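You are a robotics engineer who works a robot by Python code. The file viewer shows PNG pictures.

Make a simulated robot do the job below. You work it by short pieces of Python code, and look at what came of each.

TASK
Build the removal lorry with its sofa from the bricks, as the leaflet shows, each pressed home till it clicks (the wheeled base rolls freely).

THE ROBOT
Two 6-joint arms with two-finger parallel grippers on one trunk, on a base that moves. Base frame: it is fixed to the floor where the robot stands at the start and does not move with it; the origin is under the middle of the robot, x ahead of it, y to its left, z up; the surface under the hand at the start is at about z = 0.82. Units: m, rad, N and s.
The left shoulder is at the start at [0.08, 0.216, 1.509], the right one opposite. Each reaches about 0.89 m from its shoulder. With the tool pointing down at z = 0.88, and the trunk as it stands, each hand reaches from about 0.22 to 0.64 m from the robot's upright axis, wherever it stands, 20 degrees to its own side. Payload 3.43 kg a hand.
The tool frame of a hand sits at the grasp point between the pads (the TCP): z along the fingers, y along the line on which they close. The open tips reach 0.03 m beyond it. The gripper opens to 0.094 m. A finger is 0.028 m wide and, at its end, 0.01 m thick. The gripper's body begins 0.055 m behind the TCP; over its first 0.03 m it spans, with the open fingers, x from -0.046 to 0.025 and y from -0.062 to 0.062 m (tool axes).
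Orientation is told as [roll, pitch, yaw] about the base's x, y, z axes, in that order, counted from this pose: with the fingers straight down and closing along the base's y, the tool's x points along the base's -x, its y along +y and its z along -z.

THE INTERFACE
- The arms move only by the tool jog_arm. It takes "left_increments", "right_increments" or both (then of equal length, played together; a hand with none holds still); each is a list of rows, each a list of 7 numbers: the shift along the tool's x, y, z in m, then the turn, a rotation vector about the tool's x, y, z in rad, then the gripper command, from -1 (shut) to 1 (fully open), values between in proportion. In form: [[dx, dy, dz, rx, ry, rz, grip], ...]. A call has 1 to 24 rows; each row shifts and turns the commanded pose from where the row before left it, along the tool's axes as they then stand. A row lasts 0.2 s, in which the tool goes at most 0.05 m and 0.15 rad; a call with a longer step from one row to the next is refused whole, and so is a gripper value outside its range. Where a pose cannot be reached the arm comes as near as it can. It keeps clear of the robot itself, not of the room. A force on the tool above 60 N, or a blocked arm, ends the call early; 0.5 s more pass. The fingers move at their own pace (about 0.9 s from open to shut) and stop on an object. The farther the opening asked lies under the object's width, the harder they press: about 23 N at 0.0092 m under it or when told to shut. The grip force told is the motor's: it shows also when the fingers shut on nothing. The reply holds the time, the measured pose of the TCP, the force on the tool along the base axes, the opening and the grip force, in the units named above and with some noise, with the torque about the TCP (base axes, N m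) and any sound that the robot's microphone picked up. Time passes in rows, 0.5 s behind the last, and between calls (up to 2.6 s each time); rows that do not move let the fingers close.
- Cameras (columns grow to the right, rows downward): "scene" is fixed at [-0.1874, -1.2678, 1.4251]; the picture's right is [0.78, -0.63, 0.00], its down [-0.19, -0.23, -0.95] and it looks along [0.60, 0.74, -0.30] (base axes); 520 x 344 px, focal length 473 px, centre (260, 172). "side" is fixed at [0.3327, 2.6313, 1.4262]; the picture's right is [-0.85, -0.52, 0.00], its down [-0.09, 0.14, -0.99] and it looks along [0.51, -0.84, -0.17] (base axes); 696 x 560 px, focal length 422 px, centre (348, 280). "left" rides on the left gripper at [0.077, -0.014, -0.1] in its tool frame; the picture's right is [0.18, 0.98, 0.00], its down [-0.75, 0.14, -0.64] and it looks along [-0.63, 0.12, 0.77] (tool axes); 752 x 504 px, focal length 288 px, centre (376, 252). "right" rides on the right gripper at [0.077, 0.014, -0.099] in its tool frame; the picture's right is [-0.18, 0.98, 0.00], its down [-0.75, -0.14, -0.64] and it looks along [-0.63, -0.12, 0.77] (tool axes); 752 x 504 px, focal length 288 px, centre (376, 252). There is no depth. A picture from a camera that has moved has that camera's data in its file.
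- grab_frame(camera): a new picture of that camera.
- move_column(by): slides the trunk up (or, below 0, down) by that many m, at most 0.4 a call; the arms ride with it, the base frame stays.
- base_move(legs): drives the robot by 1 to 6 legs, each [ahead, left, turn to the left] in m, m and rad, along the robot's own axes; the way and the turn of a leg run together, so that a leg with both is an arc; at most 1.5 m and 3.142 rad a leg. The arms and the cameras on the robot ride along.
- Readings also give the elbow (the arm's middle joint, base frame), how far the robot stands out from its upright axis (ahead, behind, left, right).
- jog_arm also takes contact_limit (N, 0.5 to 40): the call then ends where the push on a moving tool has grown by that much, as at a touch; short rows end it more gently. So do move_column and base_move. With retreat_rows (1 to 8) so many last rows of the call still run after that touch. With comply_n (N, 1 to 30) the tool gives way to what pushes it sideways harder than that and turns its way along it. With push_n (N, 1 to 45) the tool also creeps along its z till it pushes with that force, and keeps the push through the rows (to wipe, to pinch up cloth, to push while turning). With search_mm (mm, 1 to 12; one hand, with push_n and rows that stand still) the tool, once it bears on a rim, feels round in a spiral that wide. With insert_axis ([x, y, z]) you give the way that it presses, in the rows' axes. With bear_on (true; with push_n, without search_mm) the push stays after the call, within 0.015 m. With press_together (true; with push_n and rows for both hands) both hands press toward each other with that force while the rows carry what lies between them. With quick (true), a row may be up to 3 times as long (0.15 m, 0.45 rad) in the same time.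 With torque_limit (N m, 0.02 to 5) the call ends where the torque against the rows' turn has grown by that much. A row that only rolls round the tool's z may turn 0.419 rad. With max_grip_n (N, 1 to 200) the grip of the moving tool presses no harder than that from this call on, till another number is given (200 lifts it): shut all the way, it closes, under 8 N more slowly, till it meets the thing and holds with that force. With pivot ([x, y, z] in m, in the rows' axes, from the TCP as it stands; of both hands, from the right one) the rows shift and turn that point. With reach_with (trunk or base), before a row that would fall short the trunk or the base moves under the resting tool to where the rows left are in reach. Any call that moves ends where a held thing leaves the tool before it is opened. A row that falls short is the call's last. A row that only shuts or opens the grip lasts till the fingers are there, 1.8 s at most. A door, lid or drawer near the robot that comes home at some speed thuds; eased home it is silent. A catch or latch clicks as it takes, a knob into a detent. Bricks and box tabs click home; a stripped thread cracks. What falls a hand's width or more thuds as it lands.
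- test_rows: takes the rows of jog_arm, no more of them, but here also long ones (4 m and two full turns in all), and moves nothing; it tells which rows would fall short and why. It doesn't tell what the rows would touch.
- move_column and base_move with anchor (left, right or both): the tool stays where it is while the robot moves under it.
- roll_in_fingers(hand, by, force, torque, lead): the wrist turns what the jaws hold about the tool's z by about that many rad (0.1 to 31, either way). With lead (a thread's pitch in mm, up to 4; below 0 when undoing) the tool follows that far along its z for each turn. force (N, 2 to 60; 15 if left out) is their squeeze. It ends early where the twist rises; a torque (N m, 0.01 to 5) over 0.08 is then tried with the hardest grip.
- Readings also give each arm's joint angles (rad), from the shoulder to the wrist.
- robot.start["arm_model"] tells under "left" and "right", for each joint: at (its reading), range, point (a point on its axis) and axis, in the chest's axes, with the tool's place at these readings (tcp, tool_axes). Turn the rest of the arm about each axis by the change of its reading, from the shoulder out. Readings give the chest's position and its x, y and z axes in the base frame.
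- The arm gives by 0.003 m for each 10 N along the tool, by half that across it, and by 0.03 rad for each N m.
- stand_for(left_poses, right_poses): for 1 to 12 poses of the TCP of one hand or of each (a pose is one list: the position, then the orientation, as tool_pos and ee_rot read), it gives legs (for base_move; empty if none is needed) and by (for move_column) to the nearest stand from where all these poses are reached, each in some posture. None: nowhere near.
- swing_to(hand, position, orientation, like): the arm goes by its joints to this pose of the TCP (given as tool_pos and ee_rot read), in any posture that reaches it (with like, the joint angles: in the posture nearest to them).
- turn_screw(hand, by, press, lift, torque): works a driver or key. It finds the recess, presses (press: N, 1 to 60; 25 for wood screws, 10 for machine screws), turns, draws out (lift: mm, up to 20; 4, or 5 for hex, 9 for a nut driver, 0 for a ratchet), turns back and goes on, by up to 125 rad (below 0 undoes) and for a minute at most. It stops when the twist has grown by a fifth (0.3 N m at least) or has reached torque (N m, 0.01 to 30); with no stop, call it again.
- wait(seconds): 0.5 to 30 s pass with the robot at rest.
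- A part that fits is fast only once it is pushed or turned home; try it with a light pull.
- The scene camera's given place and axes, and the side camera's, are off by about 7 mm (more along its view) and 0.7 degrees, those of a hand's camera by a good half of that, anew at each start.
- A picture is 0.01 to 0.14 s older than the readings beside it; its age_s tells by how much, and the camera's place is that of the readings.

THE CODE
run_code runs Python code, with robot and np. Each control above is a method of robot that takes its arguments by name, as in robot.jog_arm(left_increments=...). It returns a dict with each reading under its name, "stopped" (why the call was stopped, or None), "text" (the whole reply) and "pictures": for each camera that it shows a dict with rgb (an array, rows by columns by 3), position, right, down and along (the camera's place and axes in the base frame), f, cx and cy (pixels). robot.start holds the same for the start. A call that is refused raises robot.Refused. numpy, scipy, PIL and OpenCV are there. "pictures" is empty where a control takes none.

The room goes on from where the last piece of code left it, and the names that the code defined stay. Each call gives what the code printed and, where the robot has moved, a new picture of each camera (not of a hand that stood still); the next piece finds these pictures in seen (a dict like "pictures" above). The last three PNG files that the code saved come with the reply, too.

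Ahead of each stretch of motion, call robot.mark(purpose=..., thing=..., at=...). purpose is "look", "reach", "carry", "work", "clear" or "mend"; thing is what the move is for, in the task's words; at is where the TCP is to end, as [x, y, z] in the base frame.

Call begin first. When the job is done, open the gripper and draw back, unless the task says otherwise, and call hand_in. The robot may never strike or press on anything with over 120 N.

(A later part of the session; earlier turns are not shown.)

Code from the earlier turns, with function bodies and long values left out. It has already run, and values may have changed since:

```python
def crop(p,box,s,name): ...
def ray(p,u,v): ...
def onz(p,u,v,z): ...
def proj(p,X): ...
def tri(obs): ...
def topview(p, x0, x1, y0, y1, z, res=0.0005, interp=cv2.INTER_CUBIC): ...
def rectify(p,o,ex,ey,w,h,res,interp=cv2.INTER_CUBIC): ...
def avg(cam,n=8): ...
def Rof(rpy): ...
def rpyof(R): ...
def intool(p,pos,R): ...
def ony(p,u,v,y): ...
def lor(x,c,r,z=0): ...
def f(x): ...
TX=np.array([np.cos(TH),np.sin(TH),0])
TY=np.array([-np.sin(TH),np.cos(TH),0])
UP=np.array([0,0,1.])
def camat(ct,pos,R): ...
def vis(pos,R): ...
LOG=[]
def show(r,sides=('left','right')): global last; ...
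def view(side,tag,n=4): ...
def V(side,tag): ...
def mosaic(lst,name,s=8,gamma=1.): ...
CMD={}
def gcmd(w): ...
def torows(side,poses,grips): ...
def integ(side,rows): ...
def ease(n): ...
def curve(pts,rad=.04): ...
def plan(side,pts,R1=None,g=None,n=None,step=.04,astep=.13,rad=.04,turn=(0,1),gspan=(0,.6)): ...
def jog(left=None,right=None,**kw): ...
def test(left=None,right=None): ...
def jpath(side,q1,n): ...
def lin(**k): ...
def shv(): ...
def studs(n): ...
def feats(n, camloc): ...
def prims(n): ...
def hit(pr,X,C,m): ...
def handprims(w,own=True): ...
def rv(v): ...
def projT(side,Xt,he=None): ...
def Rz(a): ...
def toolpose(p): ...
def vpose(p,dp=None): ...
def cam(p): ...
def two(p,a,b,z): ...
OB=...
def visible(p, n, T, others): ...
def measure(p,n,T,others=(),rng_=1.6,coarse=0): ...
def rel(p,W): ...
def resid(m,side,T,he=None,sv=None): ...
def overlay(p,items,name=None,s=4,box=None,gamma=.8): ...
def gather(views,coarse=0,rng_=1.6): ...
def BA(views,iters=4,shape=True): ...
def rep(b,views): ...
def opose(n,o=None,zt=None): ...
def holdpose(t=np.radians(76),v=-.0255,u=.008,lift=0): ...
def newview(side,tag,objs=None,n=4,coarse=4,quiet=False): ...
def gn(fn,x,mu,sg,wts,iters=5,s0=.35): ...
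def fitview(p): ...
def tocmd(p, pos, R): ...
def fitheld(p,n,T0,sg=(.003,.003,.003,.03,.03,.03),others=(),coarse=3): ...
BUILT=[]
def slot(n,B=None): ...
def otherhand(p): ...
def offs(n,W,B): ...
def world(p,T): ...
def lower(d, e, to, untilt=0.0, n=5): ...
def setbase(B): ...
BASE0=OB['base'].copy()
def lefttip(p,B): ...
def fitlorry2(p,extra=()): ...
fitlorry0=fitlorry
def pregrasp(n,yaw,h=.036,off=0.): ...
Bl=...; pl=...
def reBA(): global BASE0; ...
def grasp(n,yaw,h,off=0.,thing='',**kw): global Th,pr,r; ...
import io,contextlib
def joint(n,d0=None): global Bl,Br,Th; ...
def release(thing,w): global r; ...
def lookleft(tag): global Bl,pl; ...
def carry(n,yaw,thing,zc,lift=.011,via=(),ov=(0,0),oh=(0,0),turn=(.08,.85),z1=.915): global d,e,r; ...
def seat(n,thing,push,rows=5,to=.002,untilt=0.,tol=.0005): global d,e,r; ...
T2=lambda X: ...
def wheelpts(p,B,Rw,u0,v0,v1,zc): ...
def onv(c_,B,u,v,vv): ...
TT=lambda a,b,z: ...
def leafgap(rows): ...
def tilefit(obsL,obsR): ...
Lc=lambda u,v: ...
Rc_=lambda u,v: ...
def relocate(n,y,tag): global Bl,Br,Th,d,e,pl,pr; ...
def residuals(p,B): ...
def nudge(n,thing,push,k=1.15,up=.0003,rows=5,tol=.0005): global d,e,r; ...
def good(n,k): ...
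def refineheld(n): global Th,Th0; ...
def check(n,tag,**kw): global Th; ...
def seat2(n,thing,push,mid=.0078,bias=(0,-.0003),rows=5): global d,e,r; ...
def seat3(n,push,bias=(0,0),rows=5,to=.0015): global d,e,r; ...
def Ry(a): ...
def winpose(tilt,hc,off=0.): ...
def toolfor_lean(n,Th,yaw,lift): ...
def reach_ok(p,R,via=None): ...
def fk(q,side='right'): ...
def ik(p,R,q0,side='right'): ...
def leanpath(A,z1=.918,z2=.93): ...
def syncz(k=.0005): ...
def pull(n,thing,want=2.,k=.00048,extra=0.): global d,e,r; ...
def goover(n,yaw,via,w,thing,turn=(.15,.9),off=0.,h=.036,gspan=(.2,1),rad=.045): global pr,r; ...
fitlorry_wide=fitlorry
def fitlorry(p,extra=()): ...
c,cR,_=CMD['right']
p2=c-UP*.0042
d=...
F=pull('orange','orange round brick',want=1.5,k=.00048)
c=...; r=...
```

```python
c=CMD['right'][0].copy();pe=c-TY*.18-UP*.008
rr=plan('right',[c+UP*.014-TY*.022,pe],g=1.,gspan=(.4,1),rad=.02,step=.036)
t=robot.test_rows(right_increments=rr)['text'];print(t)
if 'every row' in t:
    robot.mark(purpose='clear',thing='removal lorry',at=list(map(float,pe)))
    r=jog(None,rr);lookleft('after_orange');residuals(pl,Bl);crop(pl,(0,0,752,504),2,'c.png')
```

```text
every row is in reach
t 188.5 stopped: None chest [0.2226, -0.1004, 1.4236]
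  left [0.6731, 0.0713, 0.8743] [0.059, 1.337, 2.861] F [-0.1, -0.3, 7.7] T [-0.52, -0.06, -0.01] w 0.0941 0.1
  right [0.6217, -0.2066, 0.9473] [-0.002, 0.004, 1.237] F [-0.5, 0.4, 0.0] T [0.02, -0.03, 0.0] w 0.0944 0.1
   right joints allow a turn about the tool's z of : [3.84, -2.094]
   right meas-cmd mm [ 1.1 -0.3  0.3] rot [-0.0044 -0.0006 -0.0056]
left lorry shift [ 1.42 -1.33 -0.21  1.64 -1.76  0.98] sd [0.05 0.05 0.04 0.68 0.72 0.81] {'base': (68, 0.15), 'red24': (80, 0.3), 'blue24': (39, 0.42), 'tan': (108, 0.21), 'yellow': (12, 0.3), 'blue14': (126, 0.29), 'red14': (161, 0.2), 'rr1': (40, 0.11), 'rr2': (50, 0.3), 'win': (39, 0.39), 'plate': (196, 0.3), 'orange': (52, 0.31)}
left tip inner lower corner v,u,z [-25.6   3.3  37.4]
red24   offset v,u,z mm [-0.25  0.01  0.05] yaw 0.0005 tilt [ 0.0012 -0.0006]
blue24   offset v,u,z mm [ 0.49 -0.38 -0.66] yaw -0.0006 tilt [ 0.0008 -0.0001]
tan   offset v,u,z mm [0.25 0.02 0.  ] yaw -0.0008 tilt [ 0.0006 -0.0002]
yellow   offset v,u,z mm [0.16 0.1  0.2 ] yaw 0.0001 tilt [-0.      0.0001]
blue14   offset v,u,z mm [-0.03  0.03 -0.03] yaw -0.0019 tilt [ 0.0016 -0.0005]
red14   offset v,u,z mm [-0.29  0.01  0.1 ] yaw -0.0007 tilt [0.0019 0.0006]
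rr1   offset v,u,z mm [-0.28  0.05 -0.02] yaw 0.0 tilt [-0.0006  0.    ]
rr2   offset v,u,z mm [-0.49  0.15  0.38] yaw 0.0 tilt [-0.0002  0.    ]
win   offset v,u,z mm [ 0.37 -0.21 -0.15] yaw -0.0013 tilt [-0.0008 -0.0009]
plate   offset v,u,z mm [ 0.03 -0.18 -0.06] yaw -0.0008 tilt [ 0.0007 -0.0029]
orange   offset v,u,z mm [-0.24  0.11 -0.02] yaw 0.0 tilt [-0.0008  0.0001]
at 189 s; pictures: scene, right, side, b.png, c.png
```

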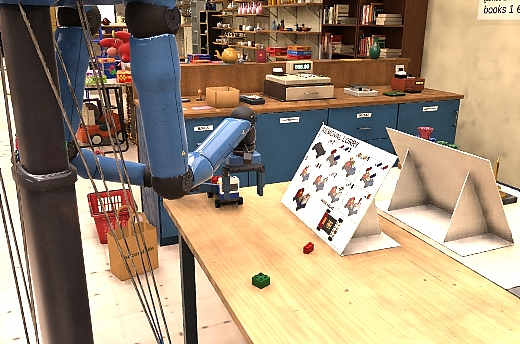

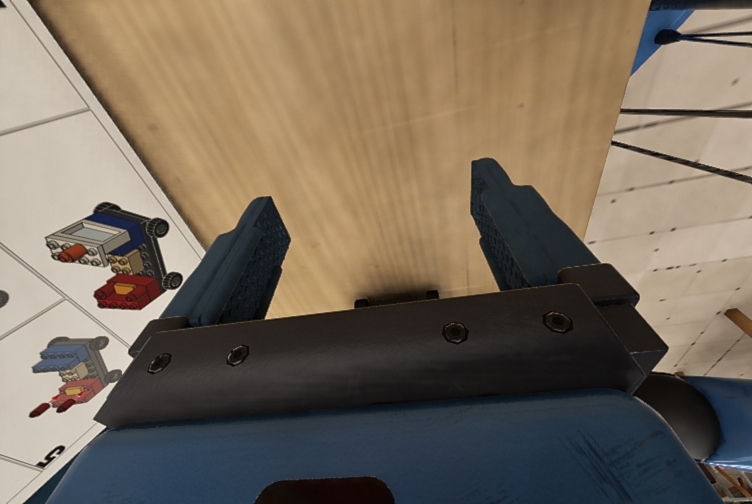

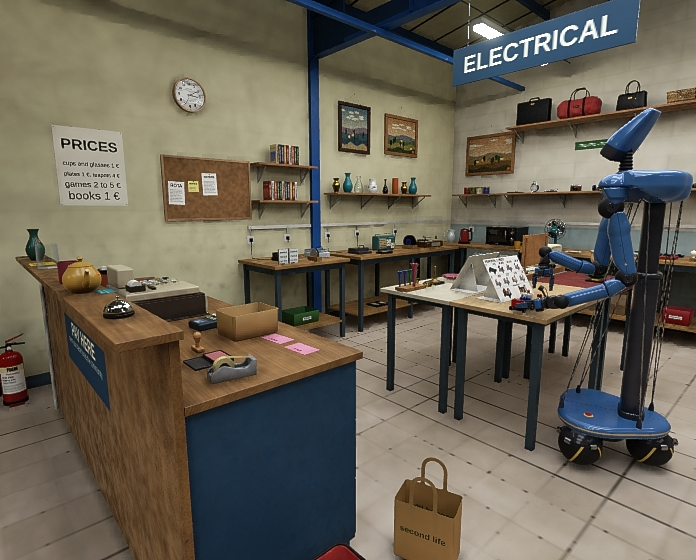

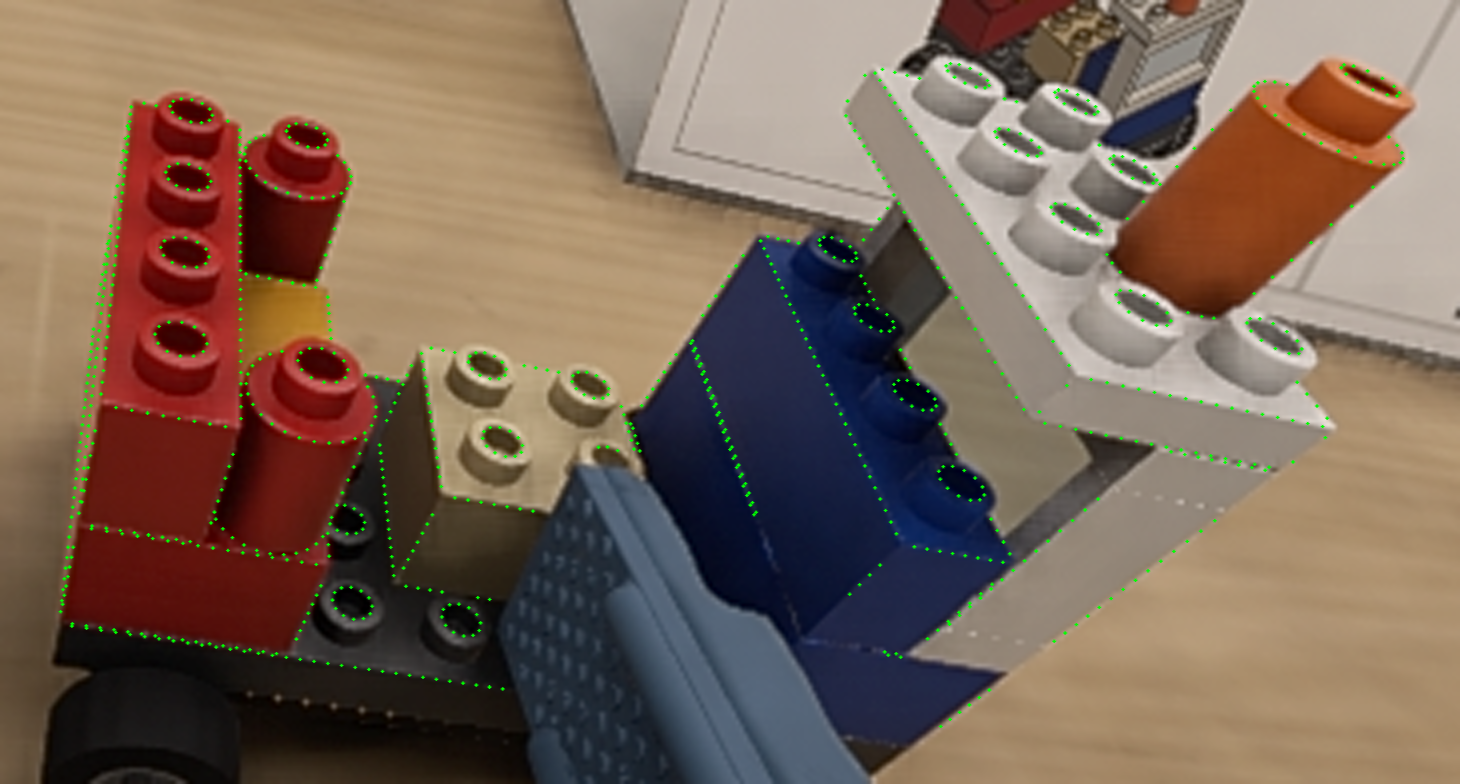

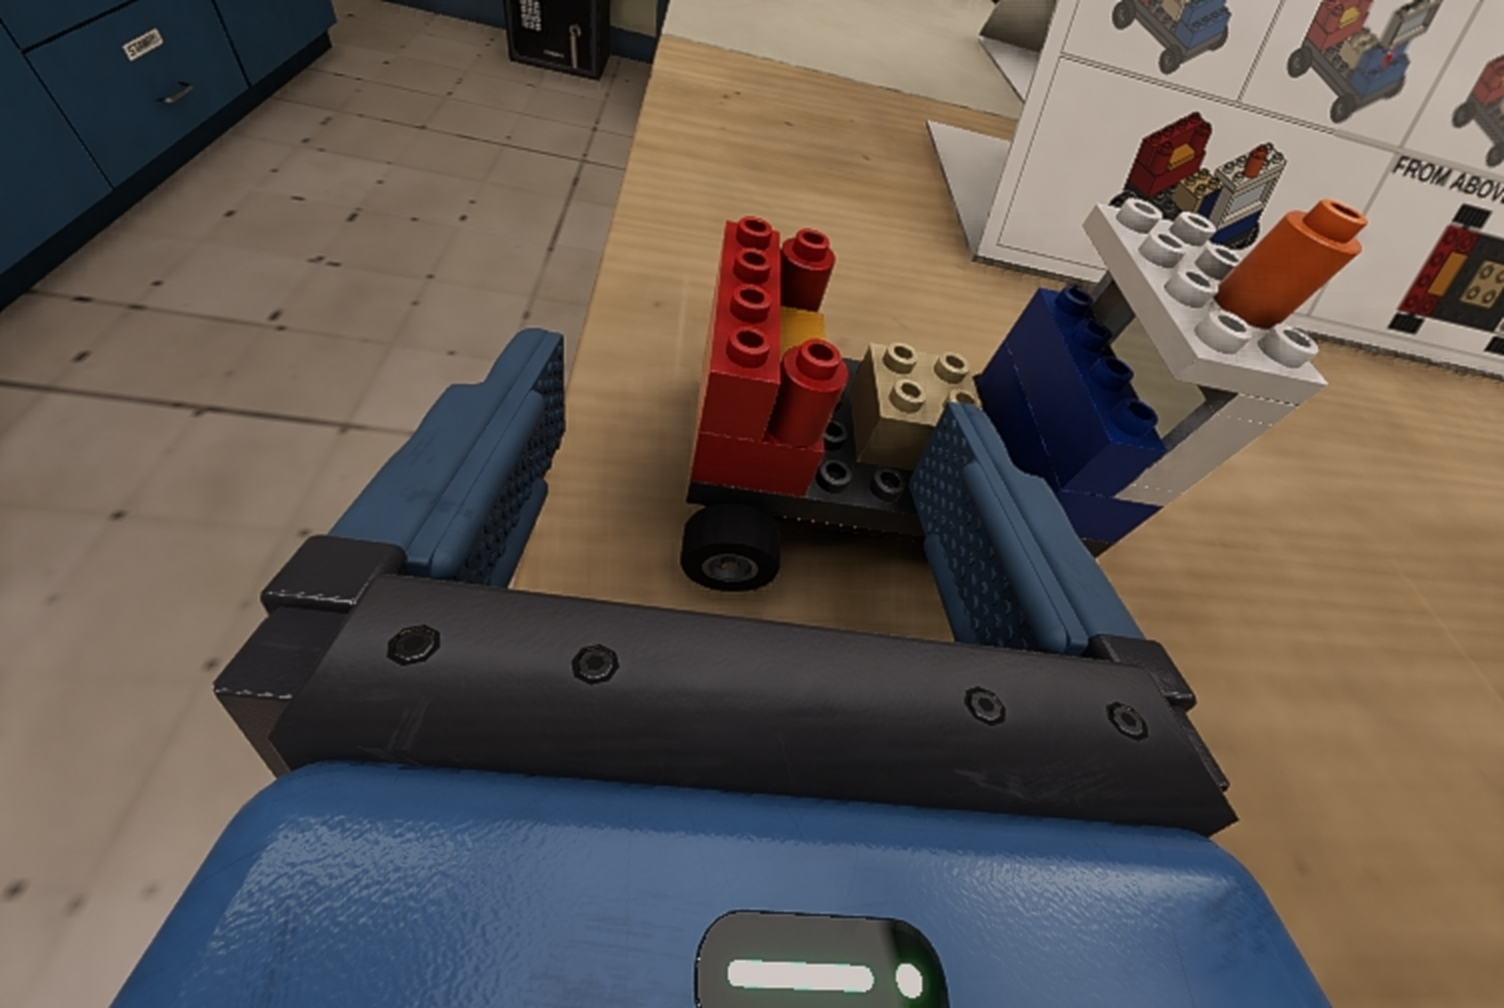

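```python
cl,RL,_=CMD['left'];B_before=Bl
poses=[(cl+UP*z-TX*v,RL) for z,v in((.0015,0),(.0035,0),(.0055,0),(.008,.0002),(.012,.0008),(.016,.002))]
rr=torows('left',poses,[1.]*len(poses))
t=robot.test_rows(left_increments=rr)['text'];print(t)
robot.mark(purpose='clear',thing='wheeled base',at=list(map(float,poses[-1][0])))
r=jog(rr,None);lookleft('lifted');print(((Bl[0]-B_before[0])@np.c_[TX,TY,UP]*1e3).round(1))
cl=CMD['left'][0];pe=cl-TX*.10+UP*.085
print(robot.test_rows(left_increments=plan('left',[pe],step=.03))['text'])
```

```text
every row is in reach
t 190.1 stopped: None chest [0.2247, -0.1011, 1.4233]
  left [0.6711, 0.0723, 0.8873] [0.004, 1.324, 2.808] F [0.1, 0.2, 0.3] T [0.01, 0.01, 0.02] w 0.0941 0.1
  right [0.6226, -0.2057, 0.9482] [0.0, 0.006, 1.238] F [0.2, -0.1, 0.4] T [-0.02, 0.0, 0.02] w 0.0944 0.1
   left joints allow a turn about the tool's z of : [4.363, -1.571]
   left meas-cmd mm [-0.2 -1.  -0.6] rot [-0.0001  0.0026 -0.0051]
left lorry shift [ 1.75 -0.8   0.15  0.07 -1.2  -1.37] sd [0.05 0.05 0.04 0.81 0.81 0.89] {'base': (76, 0.1), 'red24': (66, 0.5), 'blue24': (23, 0.4), 'tan': (105, 0.2), 'yellow': (14, 0.2), 'blue14': (116, 0.3), 'red14': (176, 0.2), 'rr1': (39, 0.2), 'rr2': (50, 0.3), 'win': (38, 0.35), 'plate': (196, 0.2), 'orange': (55, 0.3)}
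left tip inner lower corner v,u,z [-28.4   3.1  49. ]
[0.1 0.5 0.4]
left hand would fall short: row 4, 5, 6 (row 4: the arm would meet the robot's body; short by 0.028 m and 0.0 rad; no clear posture reaches the last pose from here; it does with the base 0.1 m ahead and 0.0 to the left; it does with the tool turned by [0.052, -0.017, 0.262] rad about the base axes; with reach_with the robot looks for a place from which the rows are in reach)
at 190 s; pictures: scene, left, side, b.png
```

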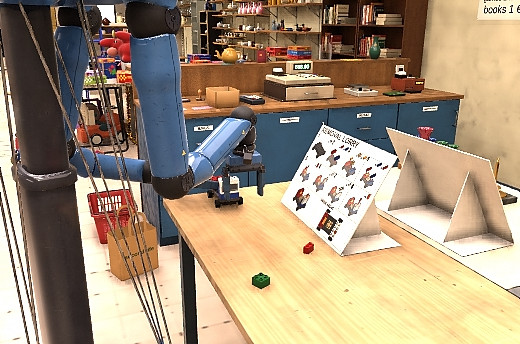

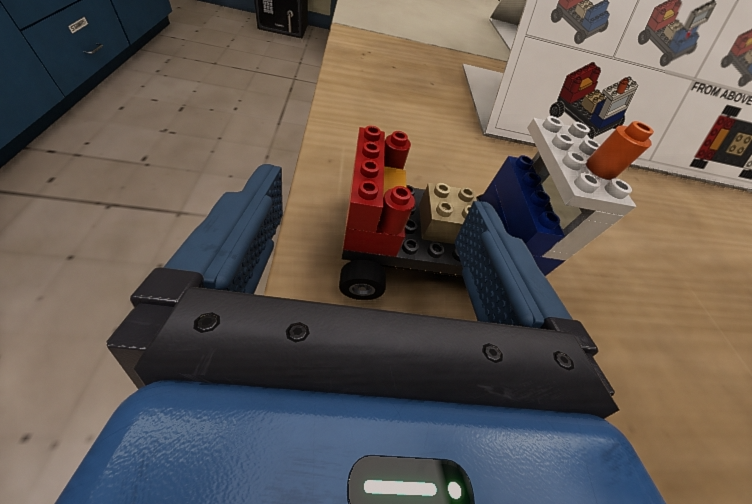

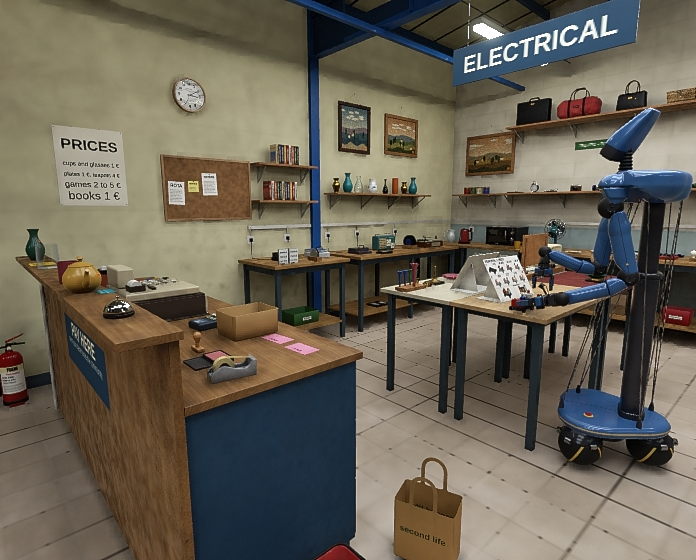

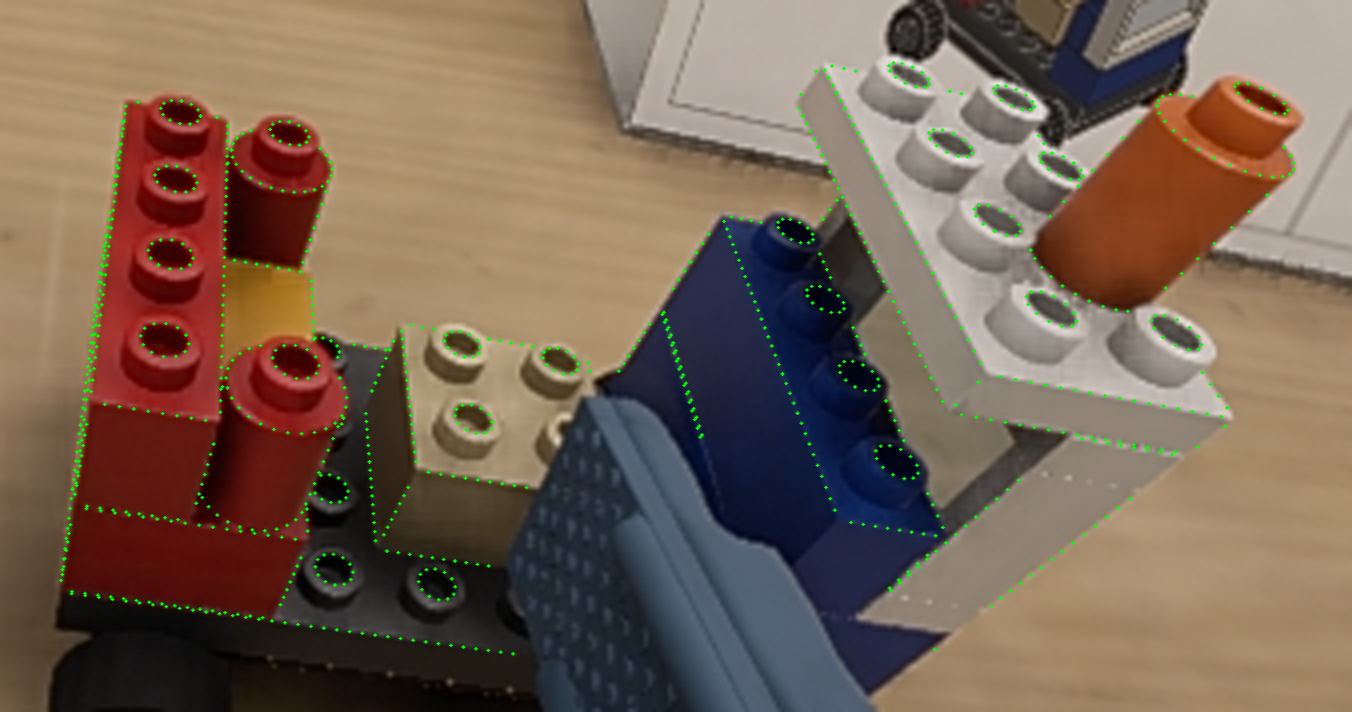

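```python
cl=CMD['left'][0].copy();B_before=Bl
for back,up in((.07,.13),(.06,.13),(.05,.14),(.04,.14),(.03,.15)):
    pe=cl-TX*back+UP*up;rr=plan('left',[cl-TX*.025+UP*.025,pe],step=.03,rad=.02)
    t=robot.test_rows(left_increments=rr)['text'];print(back,up,t[:100])
    if 'every row' in t:
        robot.mark(purpose='clear',thing='removal lorry',at=list(map(float,pe)))
        r=jog(rr,None);lookleft('final');print(((Bl[0]-B_before[0])@np.c_[TX,TY,UP]*1e3).round(1));residuals(pl,Bl)
        pf=avg('left',10);crop(pf,(250,0,752,330),3.4,'c.png');break
```

```text
0.07 0.13 left hand would fall short: row 5, 6, 7 (row 5: the arm would meet the robot's body; short by 0.027 
0.06 0.13 left hand would fall short: row 5, 6, 7 (row 5: the arm would meet the robot's body; short by 0.014 
0.05 0.14 left hand would fall short: row 6, 7 (row 6: the arm would meet the robot's body; short by 0.02 m an
0.04 0.14 every row is in reach
t 191.9 stopped: None chest [0.2249, -0.1011, 1.4233]
  left [0.6341, 0.0875, 1.0284] [0.002, 1.325, 2.806] F [0.1, 0.2, 0.2] T [0.02, 0.02, 0.02] w 0.0941 0.1
  right [0.6227, -0.2057, 0.948] [0.0, 0.008, 1.238] F [0.1, 0.1, -0.2] T [-0.02, 0.02, 0.0] w 0.0944 0.1
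   left joints allow a turn about the tool's z of : [4.887, -1.047]
   left meas-cmd mm [0.6 1.1 0.5] rot [ 0.      0.0015 -0.0052]
left lorry shift [ 2.59 -0.67  0.57  0.23 -0.52 -2.62] sd [0.11 0.09 0.19 1.19 1.21 1.3 ] {'base': (122, 0.2), 'red24': (63, 0.3), 'blue24': (86, 0.3), 'tan': (154, 0.2), 'yellow': (22, 0.2), 'blue14': (108, 0.2), 'red14': (181, 0.2), 'rr1': (46, 0.2), 'rr2': (51, 0.2), 'win': (19, 0.2), 'plate': (126, 0.2)}
left tip inner lower corner v,u,z [-68.8   3.6 188.6]
[0.7 0.4 0.4]
red24   offset v,u,z mm [-0.13 -0.16 -0.36] yaw 0.0001 tilt [-0.0003  0.0004]
blue24   offset v,u,z mm [-0.16  0.09 -0.35] yaw -0.0012 tilt [-0.0001 -0.0003]
tan   offset v,u,z mm [-0.06  0.01  0.26] yaw 0.0 tilt [0.0004 0.0005]
yellow   offset v,u,z mm [ 0.12 -0.12  0.11] yaw -0.0001 tilt [-0.  0.]
blue14   offset v,u,z mm [ 0.05  0.01 -0.13] yaw 0.0001 tilt [0.0015 0.0001]
red14   offset v,u,z mm [-0.16  0.03  0.16] yaw 0.001 tilt [0.0004 0.0009]
rr1   offset v,u,z mm [-0.05  0.12 -0.06] yaw 0.0 tilt [-0. -0.]
rr2   offset v,u,z mm [-0.06  0.05  0.06] yaw 0.0 tilt [-0.0002  0.    ]
win   offset v,u,z mm [-0.06  0.09  0.  ] yaw -0.0003 tilt [-0. -0.]
plate   offset v,u,z mm [-0.18 -0.08  0.08] yaw -0.001 tilt [-0.0007 -0.0007]
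at 192 s; pictures: scene, left, side, b.png, c.png
```

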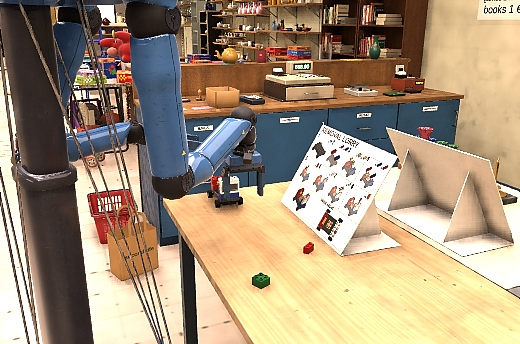

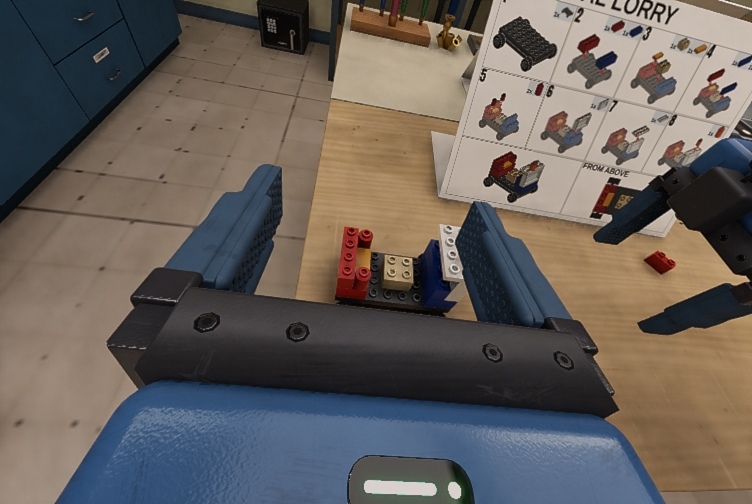

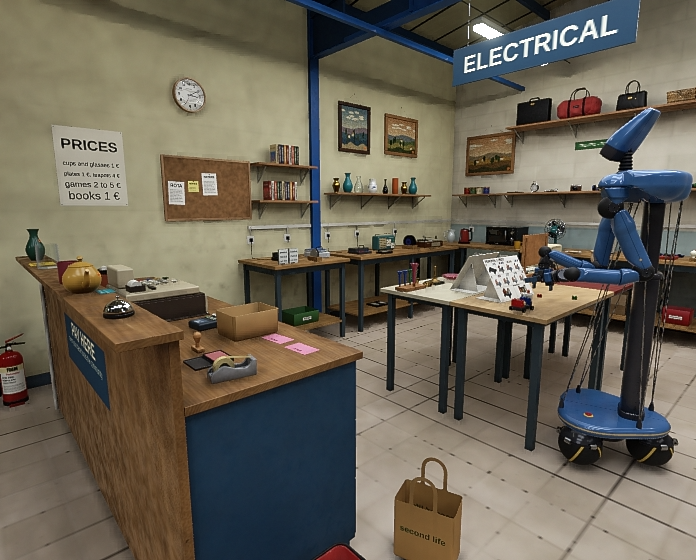

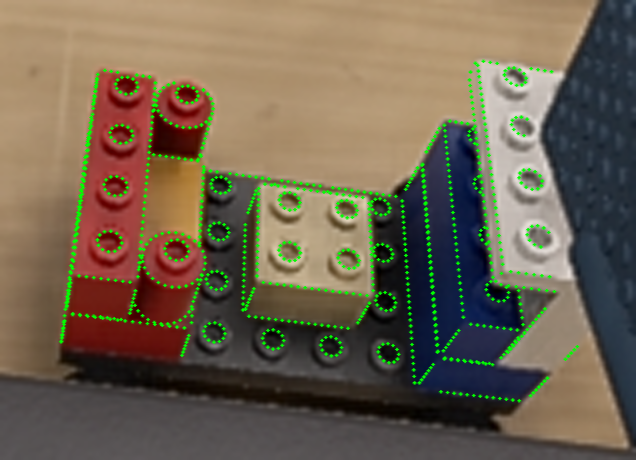

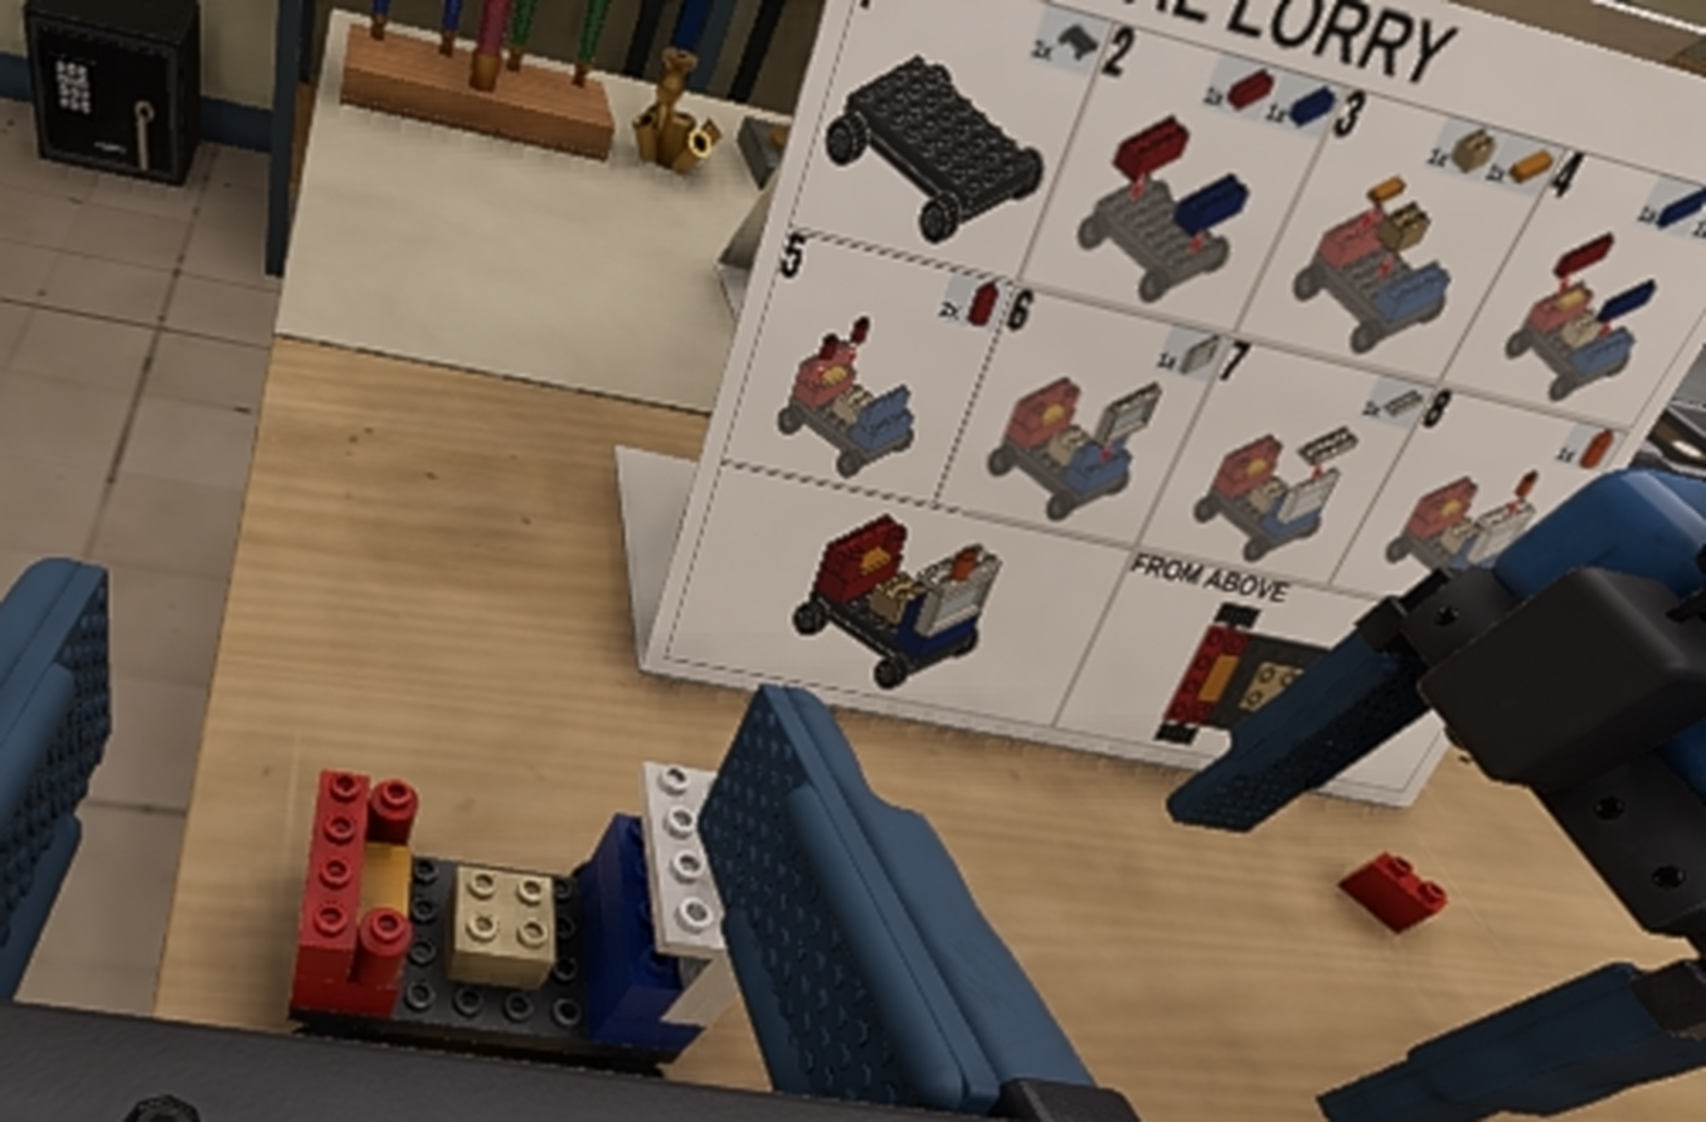

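```python
print([(l['clock'],l['heard']) for l in LOG if 'heard' in l])
print('max force',max(np.linalg.norm(l[s+'_force']) for l in LOG for s in('left','right') if s+'_force' in l))
B_before=Bl;lookleft('final2');print(((Bl[0]-B_before[0])@np.c_[TX,TY,UP]*1e3).round(1),'base moved in all',((OB['base']-BASE0)*1e3).round(1))
ps=avg('scene',8);p0=robot.start['pictures']['scene']
mosaic([(p0,(150,110,420,330)),(ps,(150,110,420,330))],'a.png',3)
```

```text
[(24.0, 'click'), (40.0, 'click'), (56.5, 'click'), (85.2, 'click'), (97.1, 'click'), (110.5, 'click'), (124.8, 'click'), (143.0, 'click'), (158.5, 'click'), (172.3, 'click'), (185.0, 'click')]
max force 33.955559191390144
left lorry shift [ 2.59 -0.67  0.56  0.22 -0.52 -2.57] sd [0.11 0.09 0.19 1.19 1.21 1.3 ] {'base': (122, 0.2), 'red24': (63, 0.3), 'blue24': (86, 0.3), 'tan': (155, 0.1), 'yellow': (22, 0.2), 'blue14': (103, 0.2), 'red14': (181, 0.2), 'rr1': (46, 0.15), 'rr2': (51, 0.2), 'win': (19, 0.2), 'plate': (125, 0.2)}
left tip inner lower corner v,u,z [-68.8   3.6 188.6]
[ 0.  0. -0.] base moved in all [2.5 8.9 3.3]
at 192 s; pictures: b.png, a.png
```

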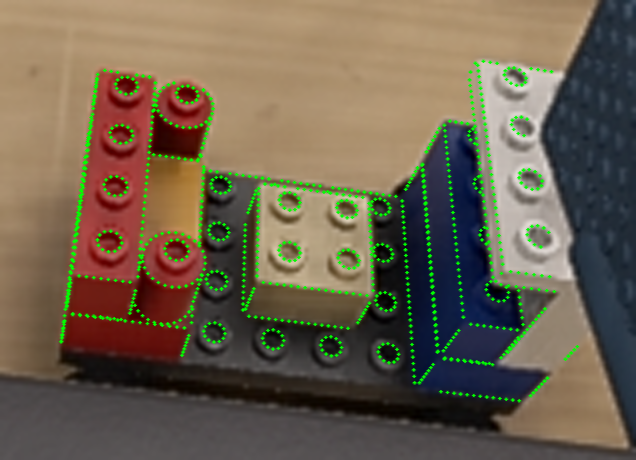

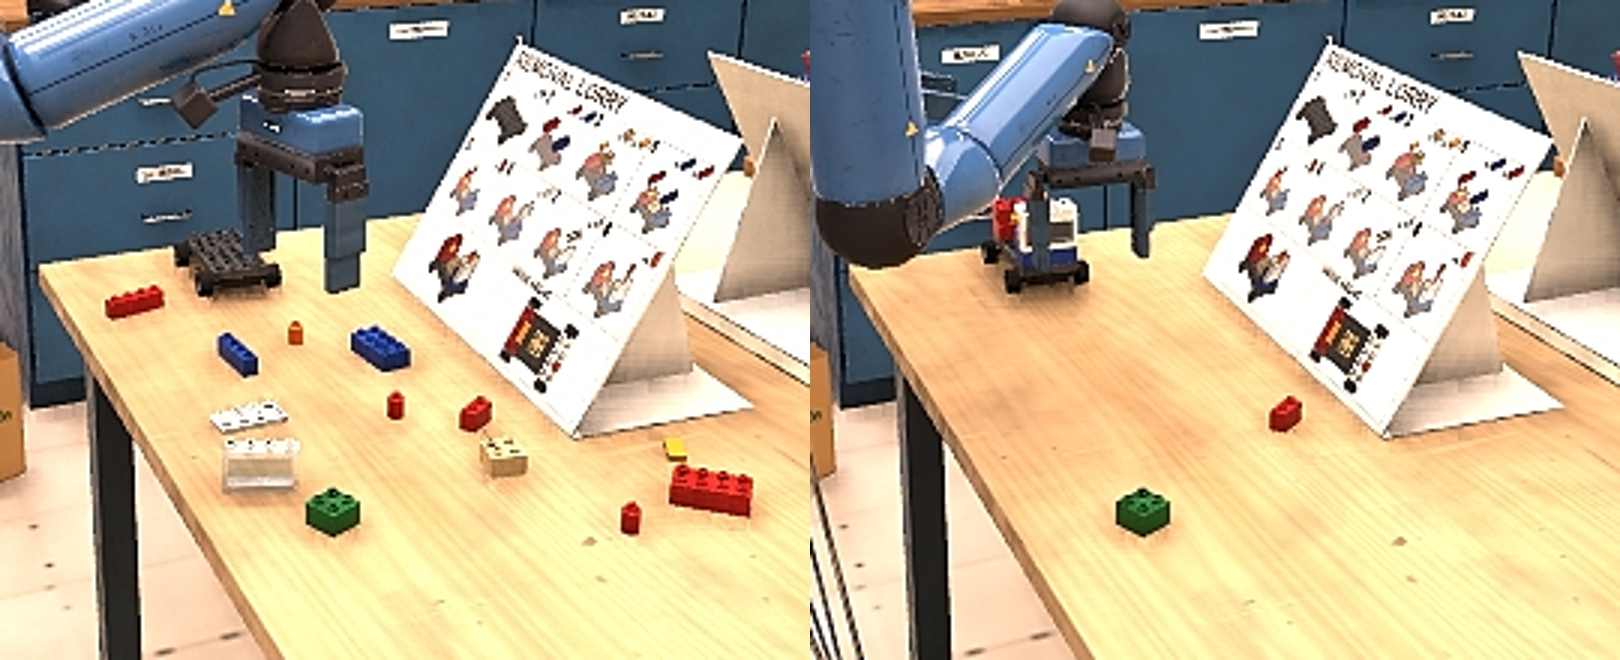

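Request:
hand_in()

```text
Handed in.
```

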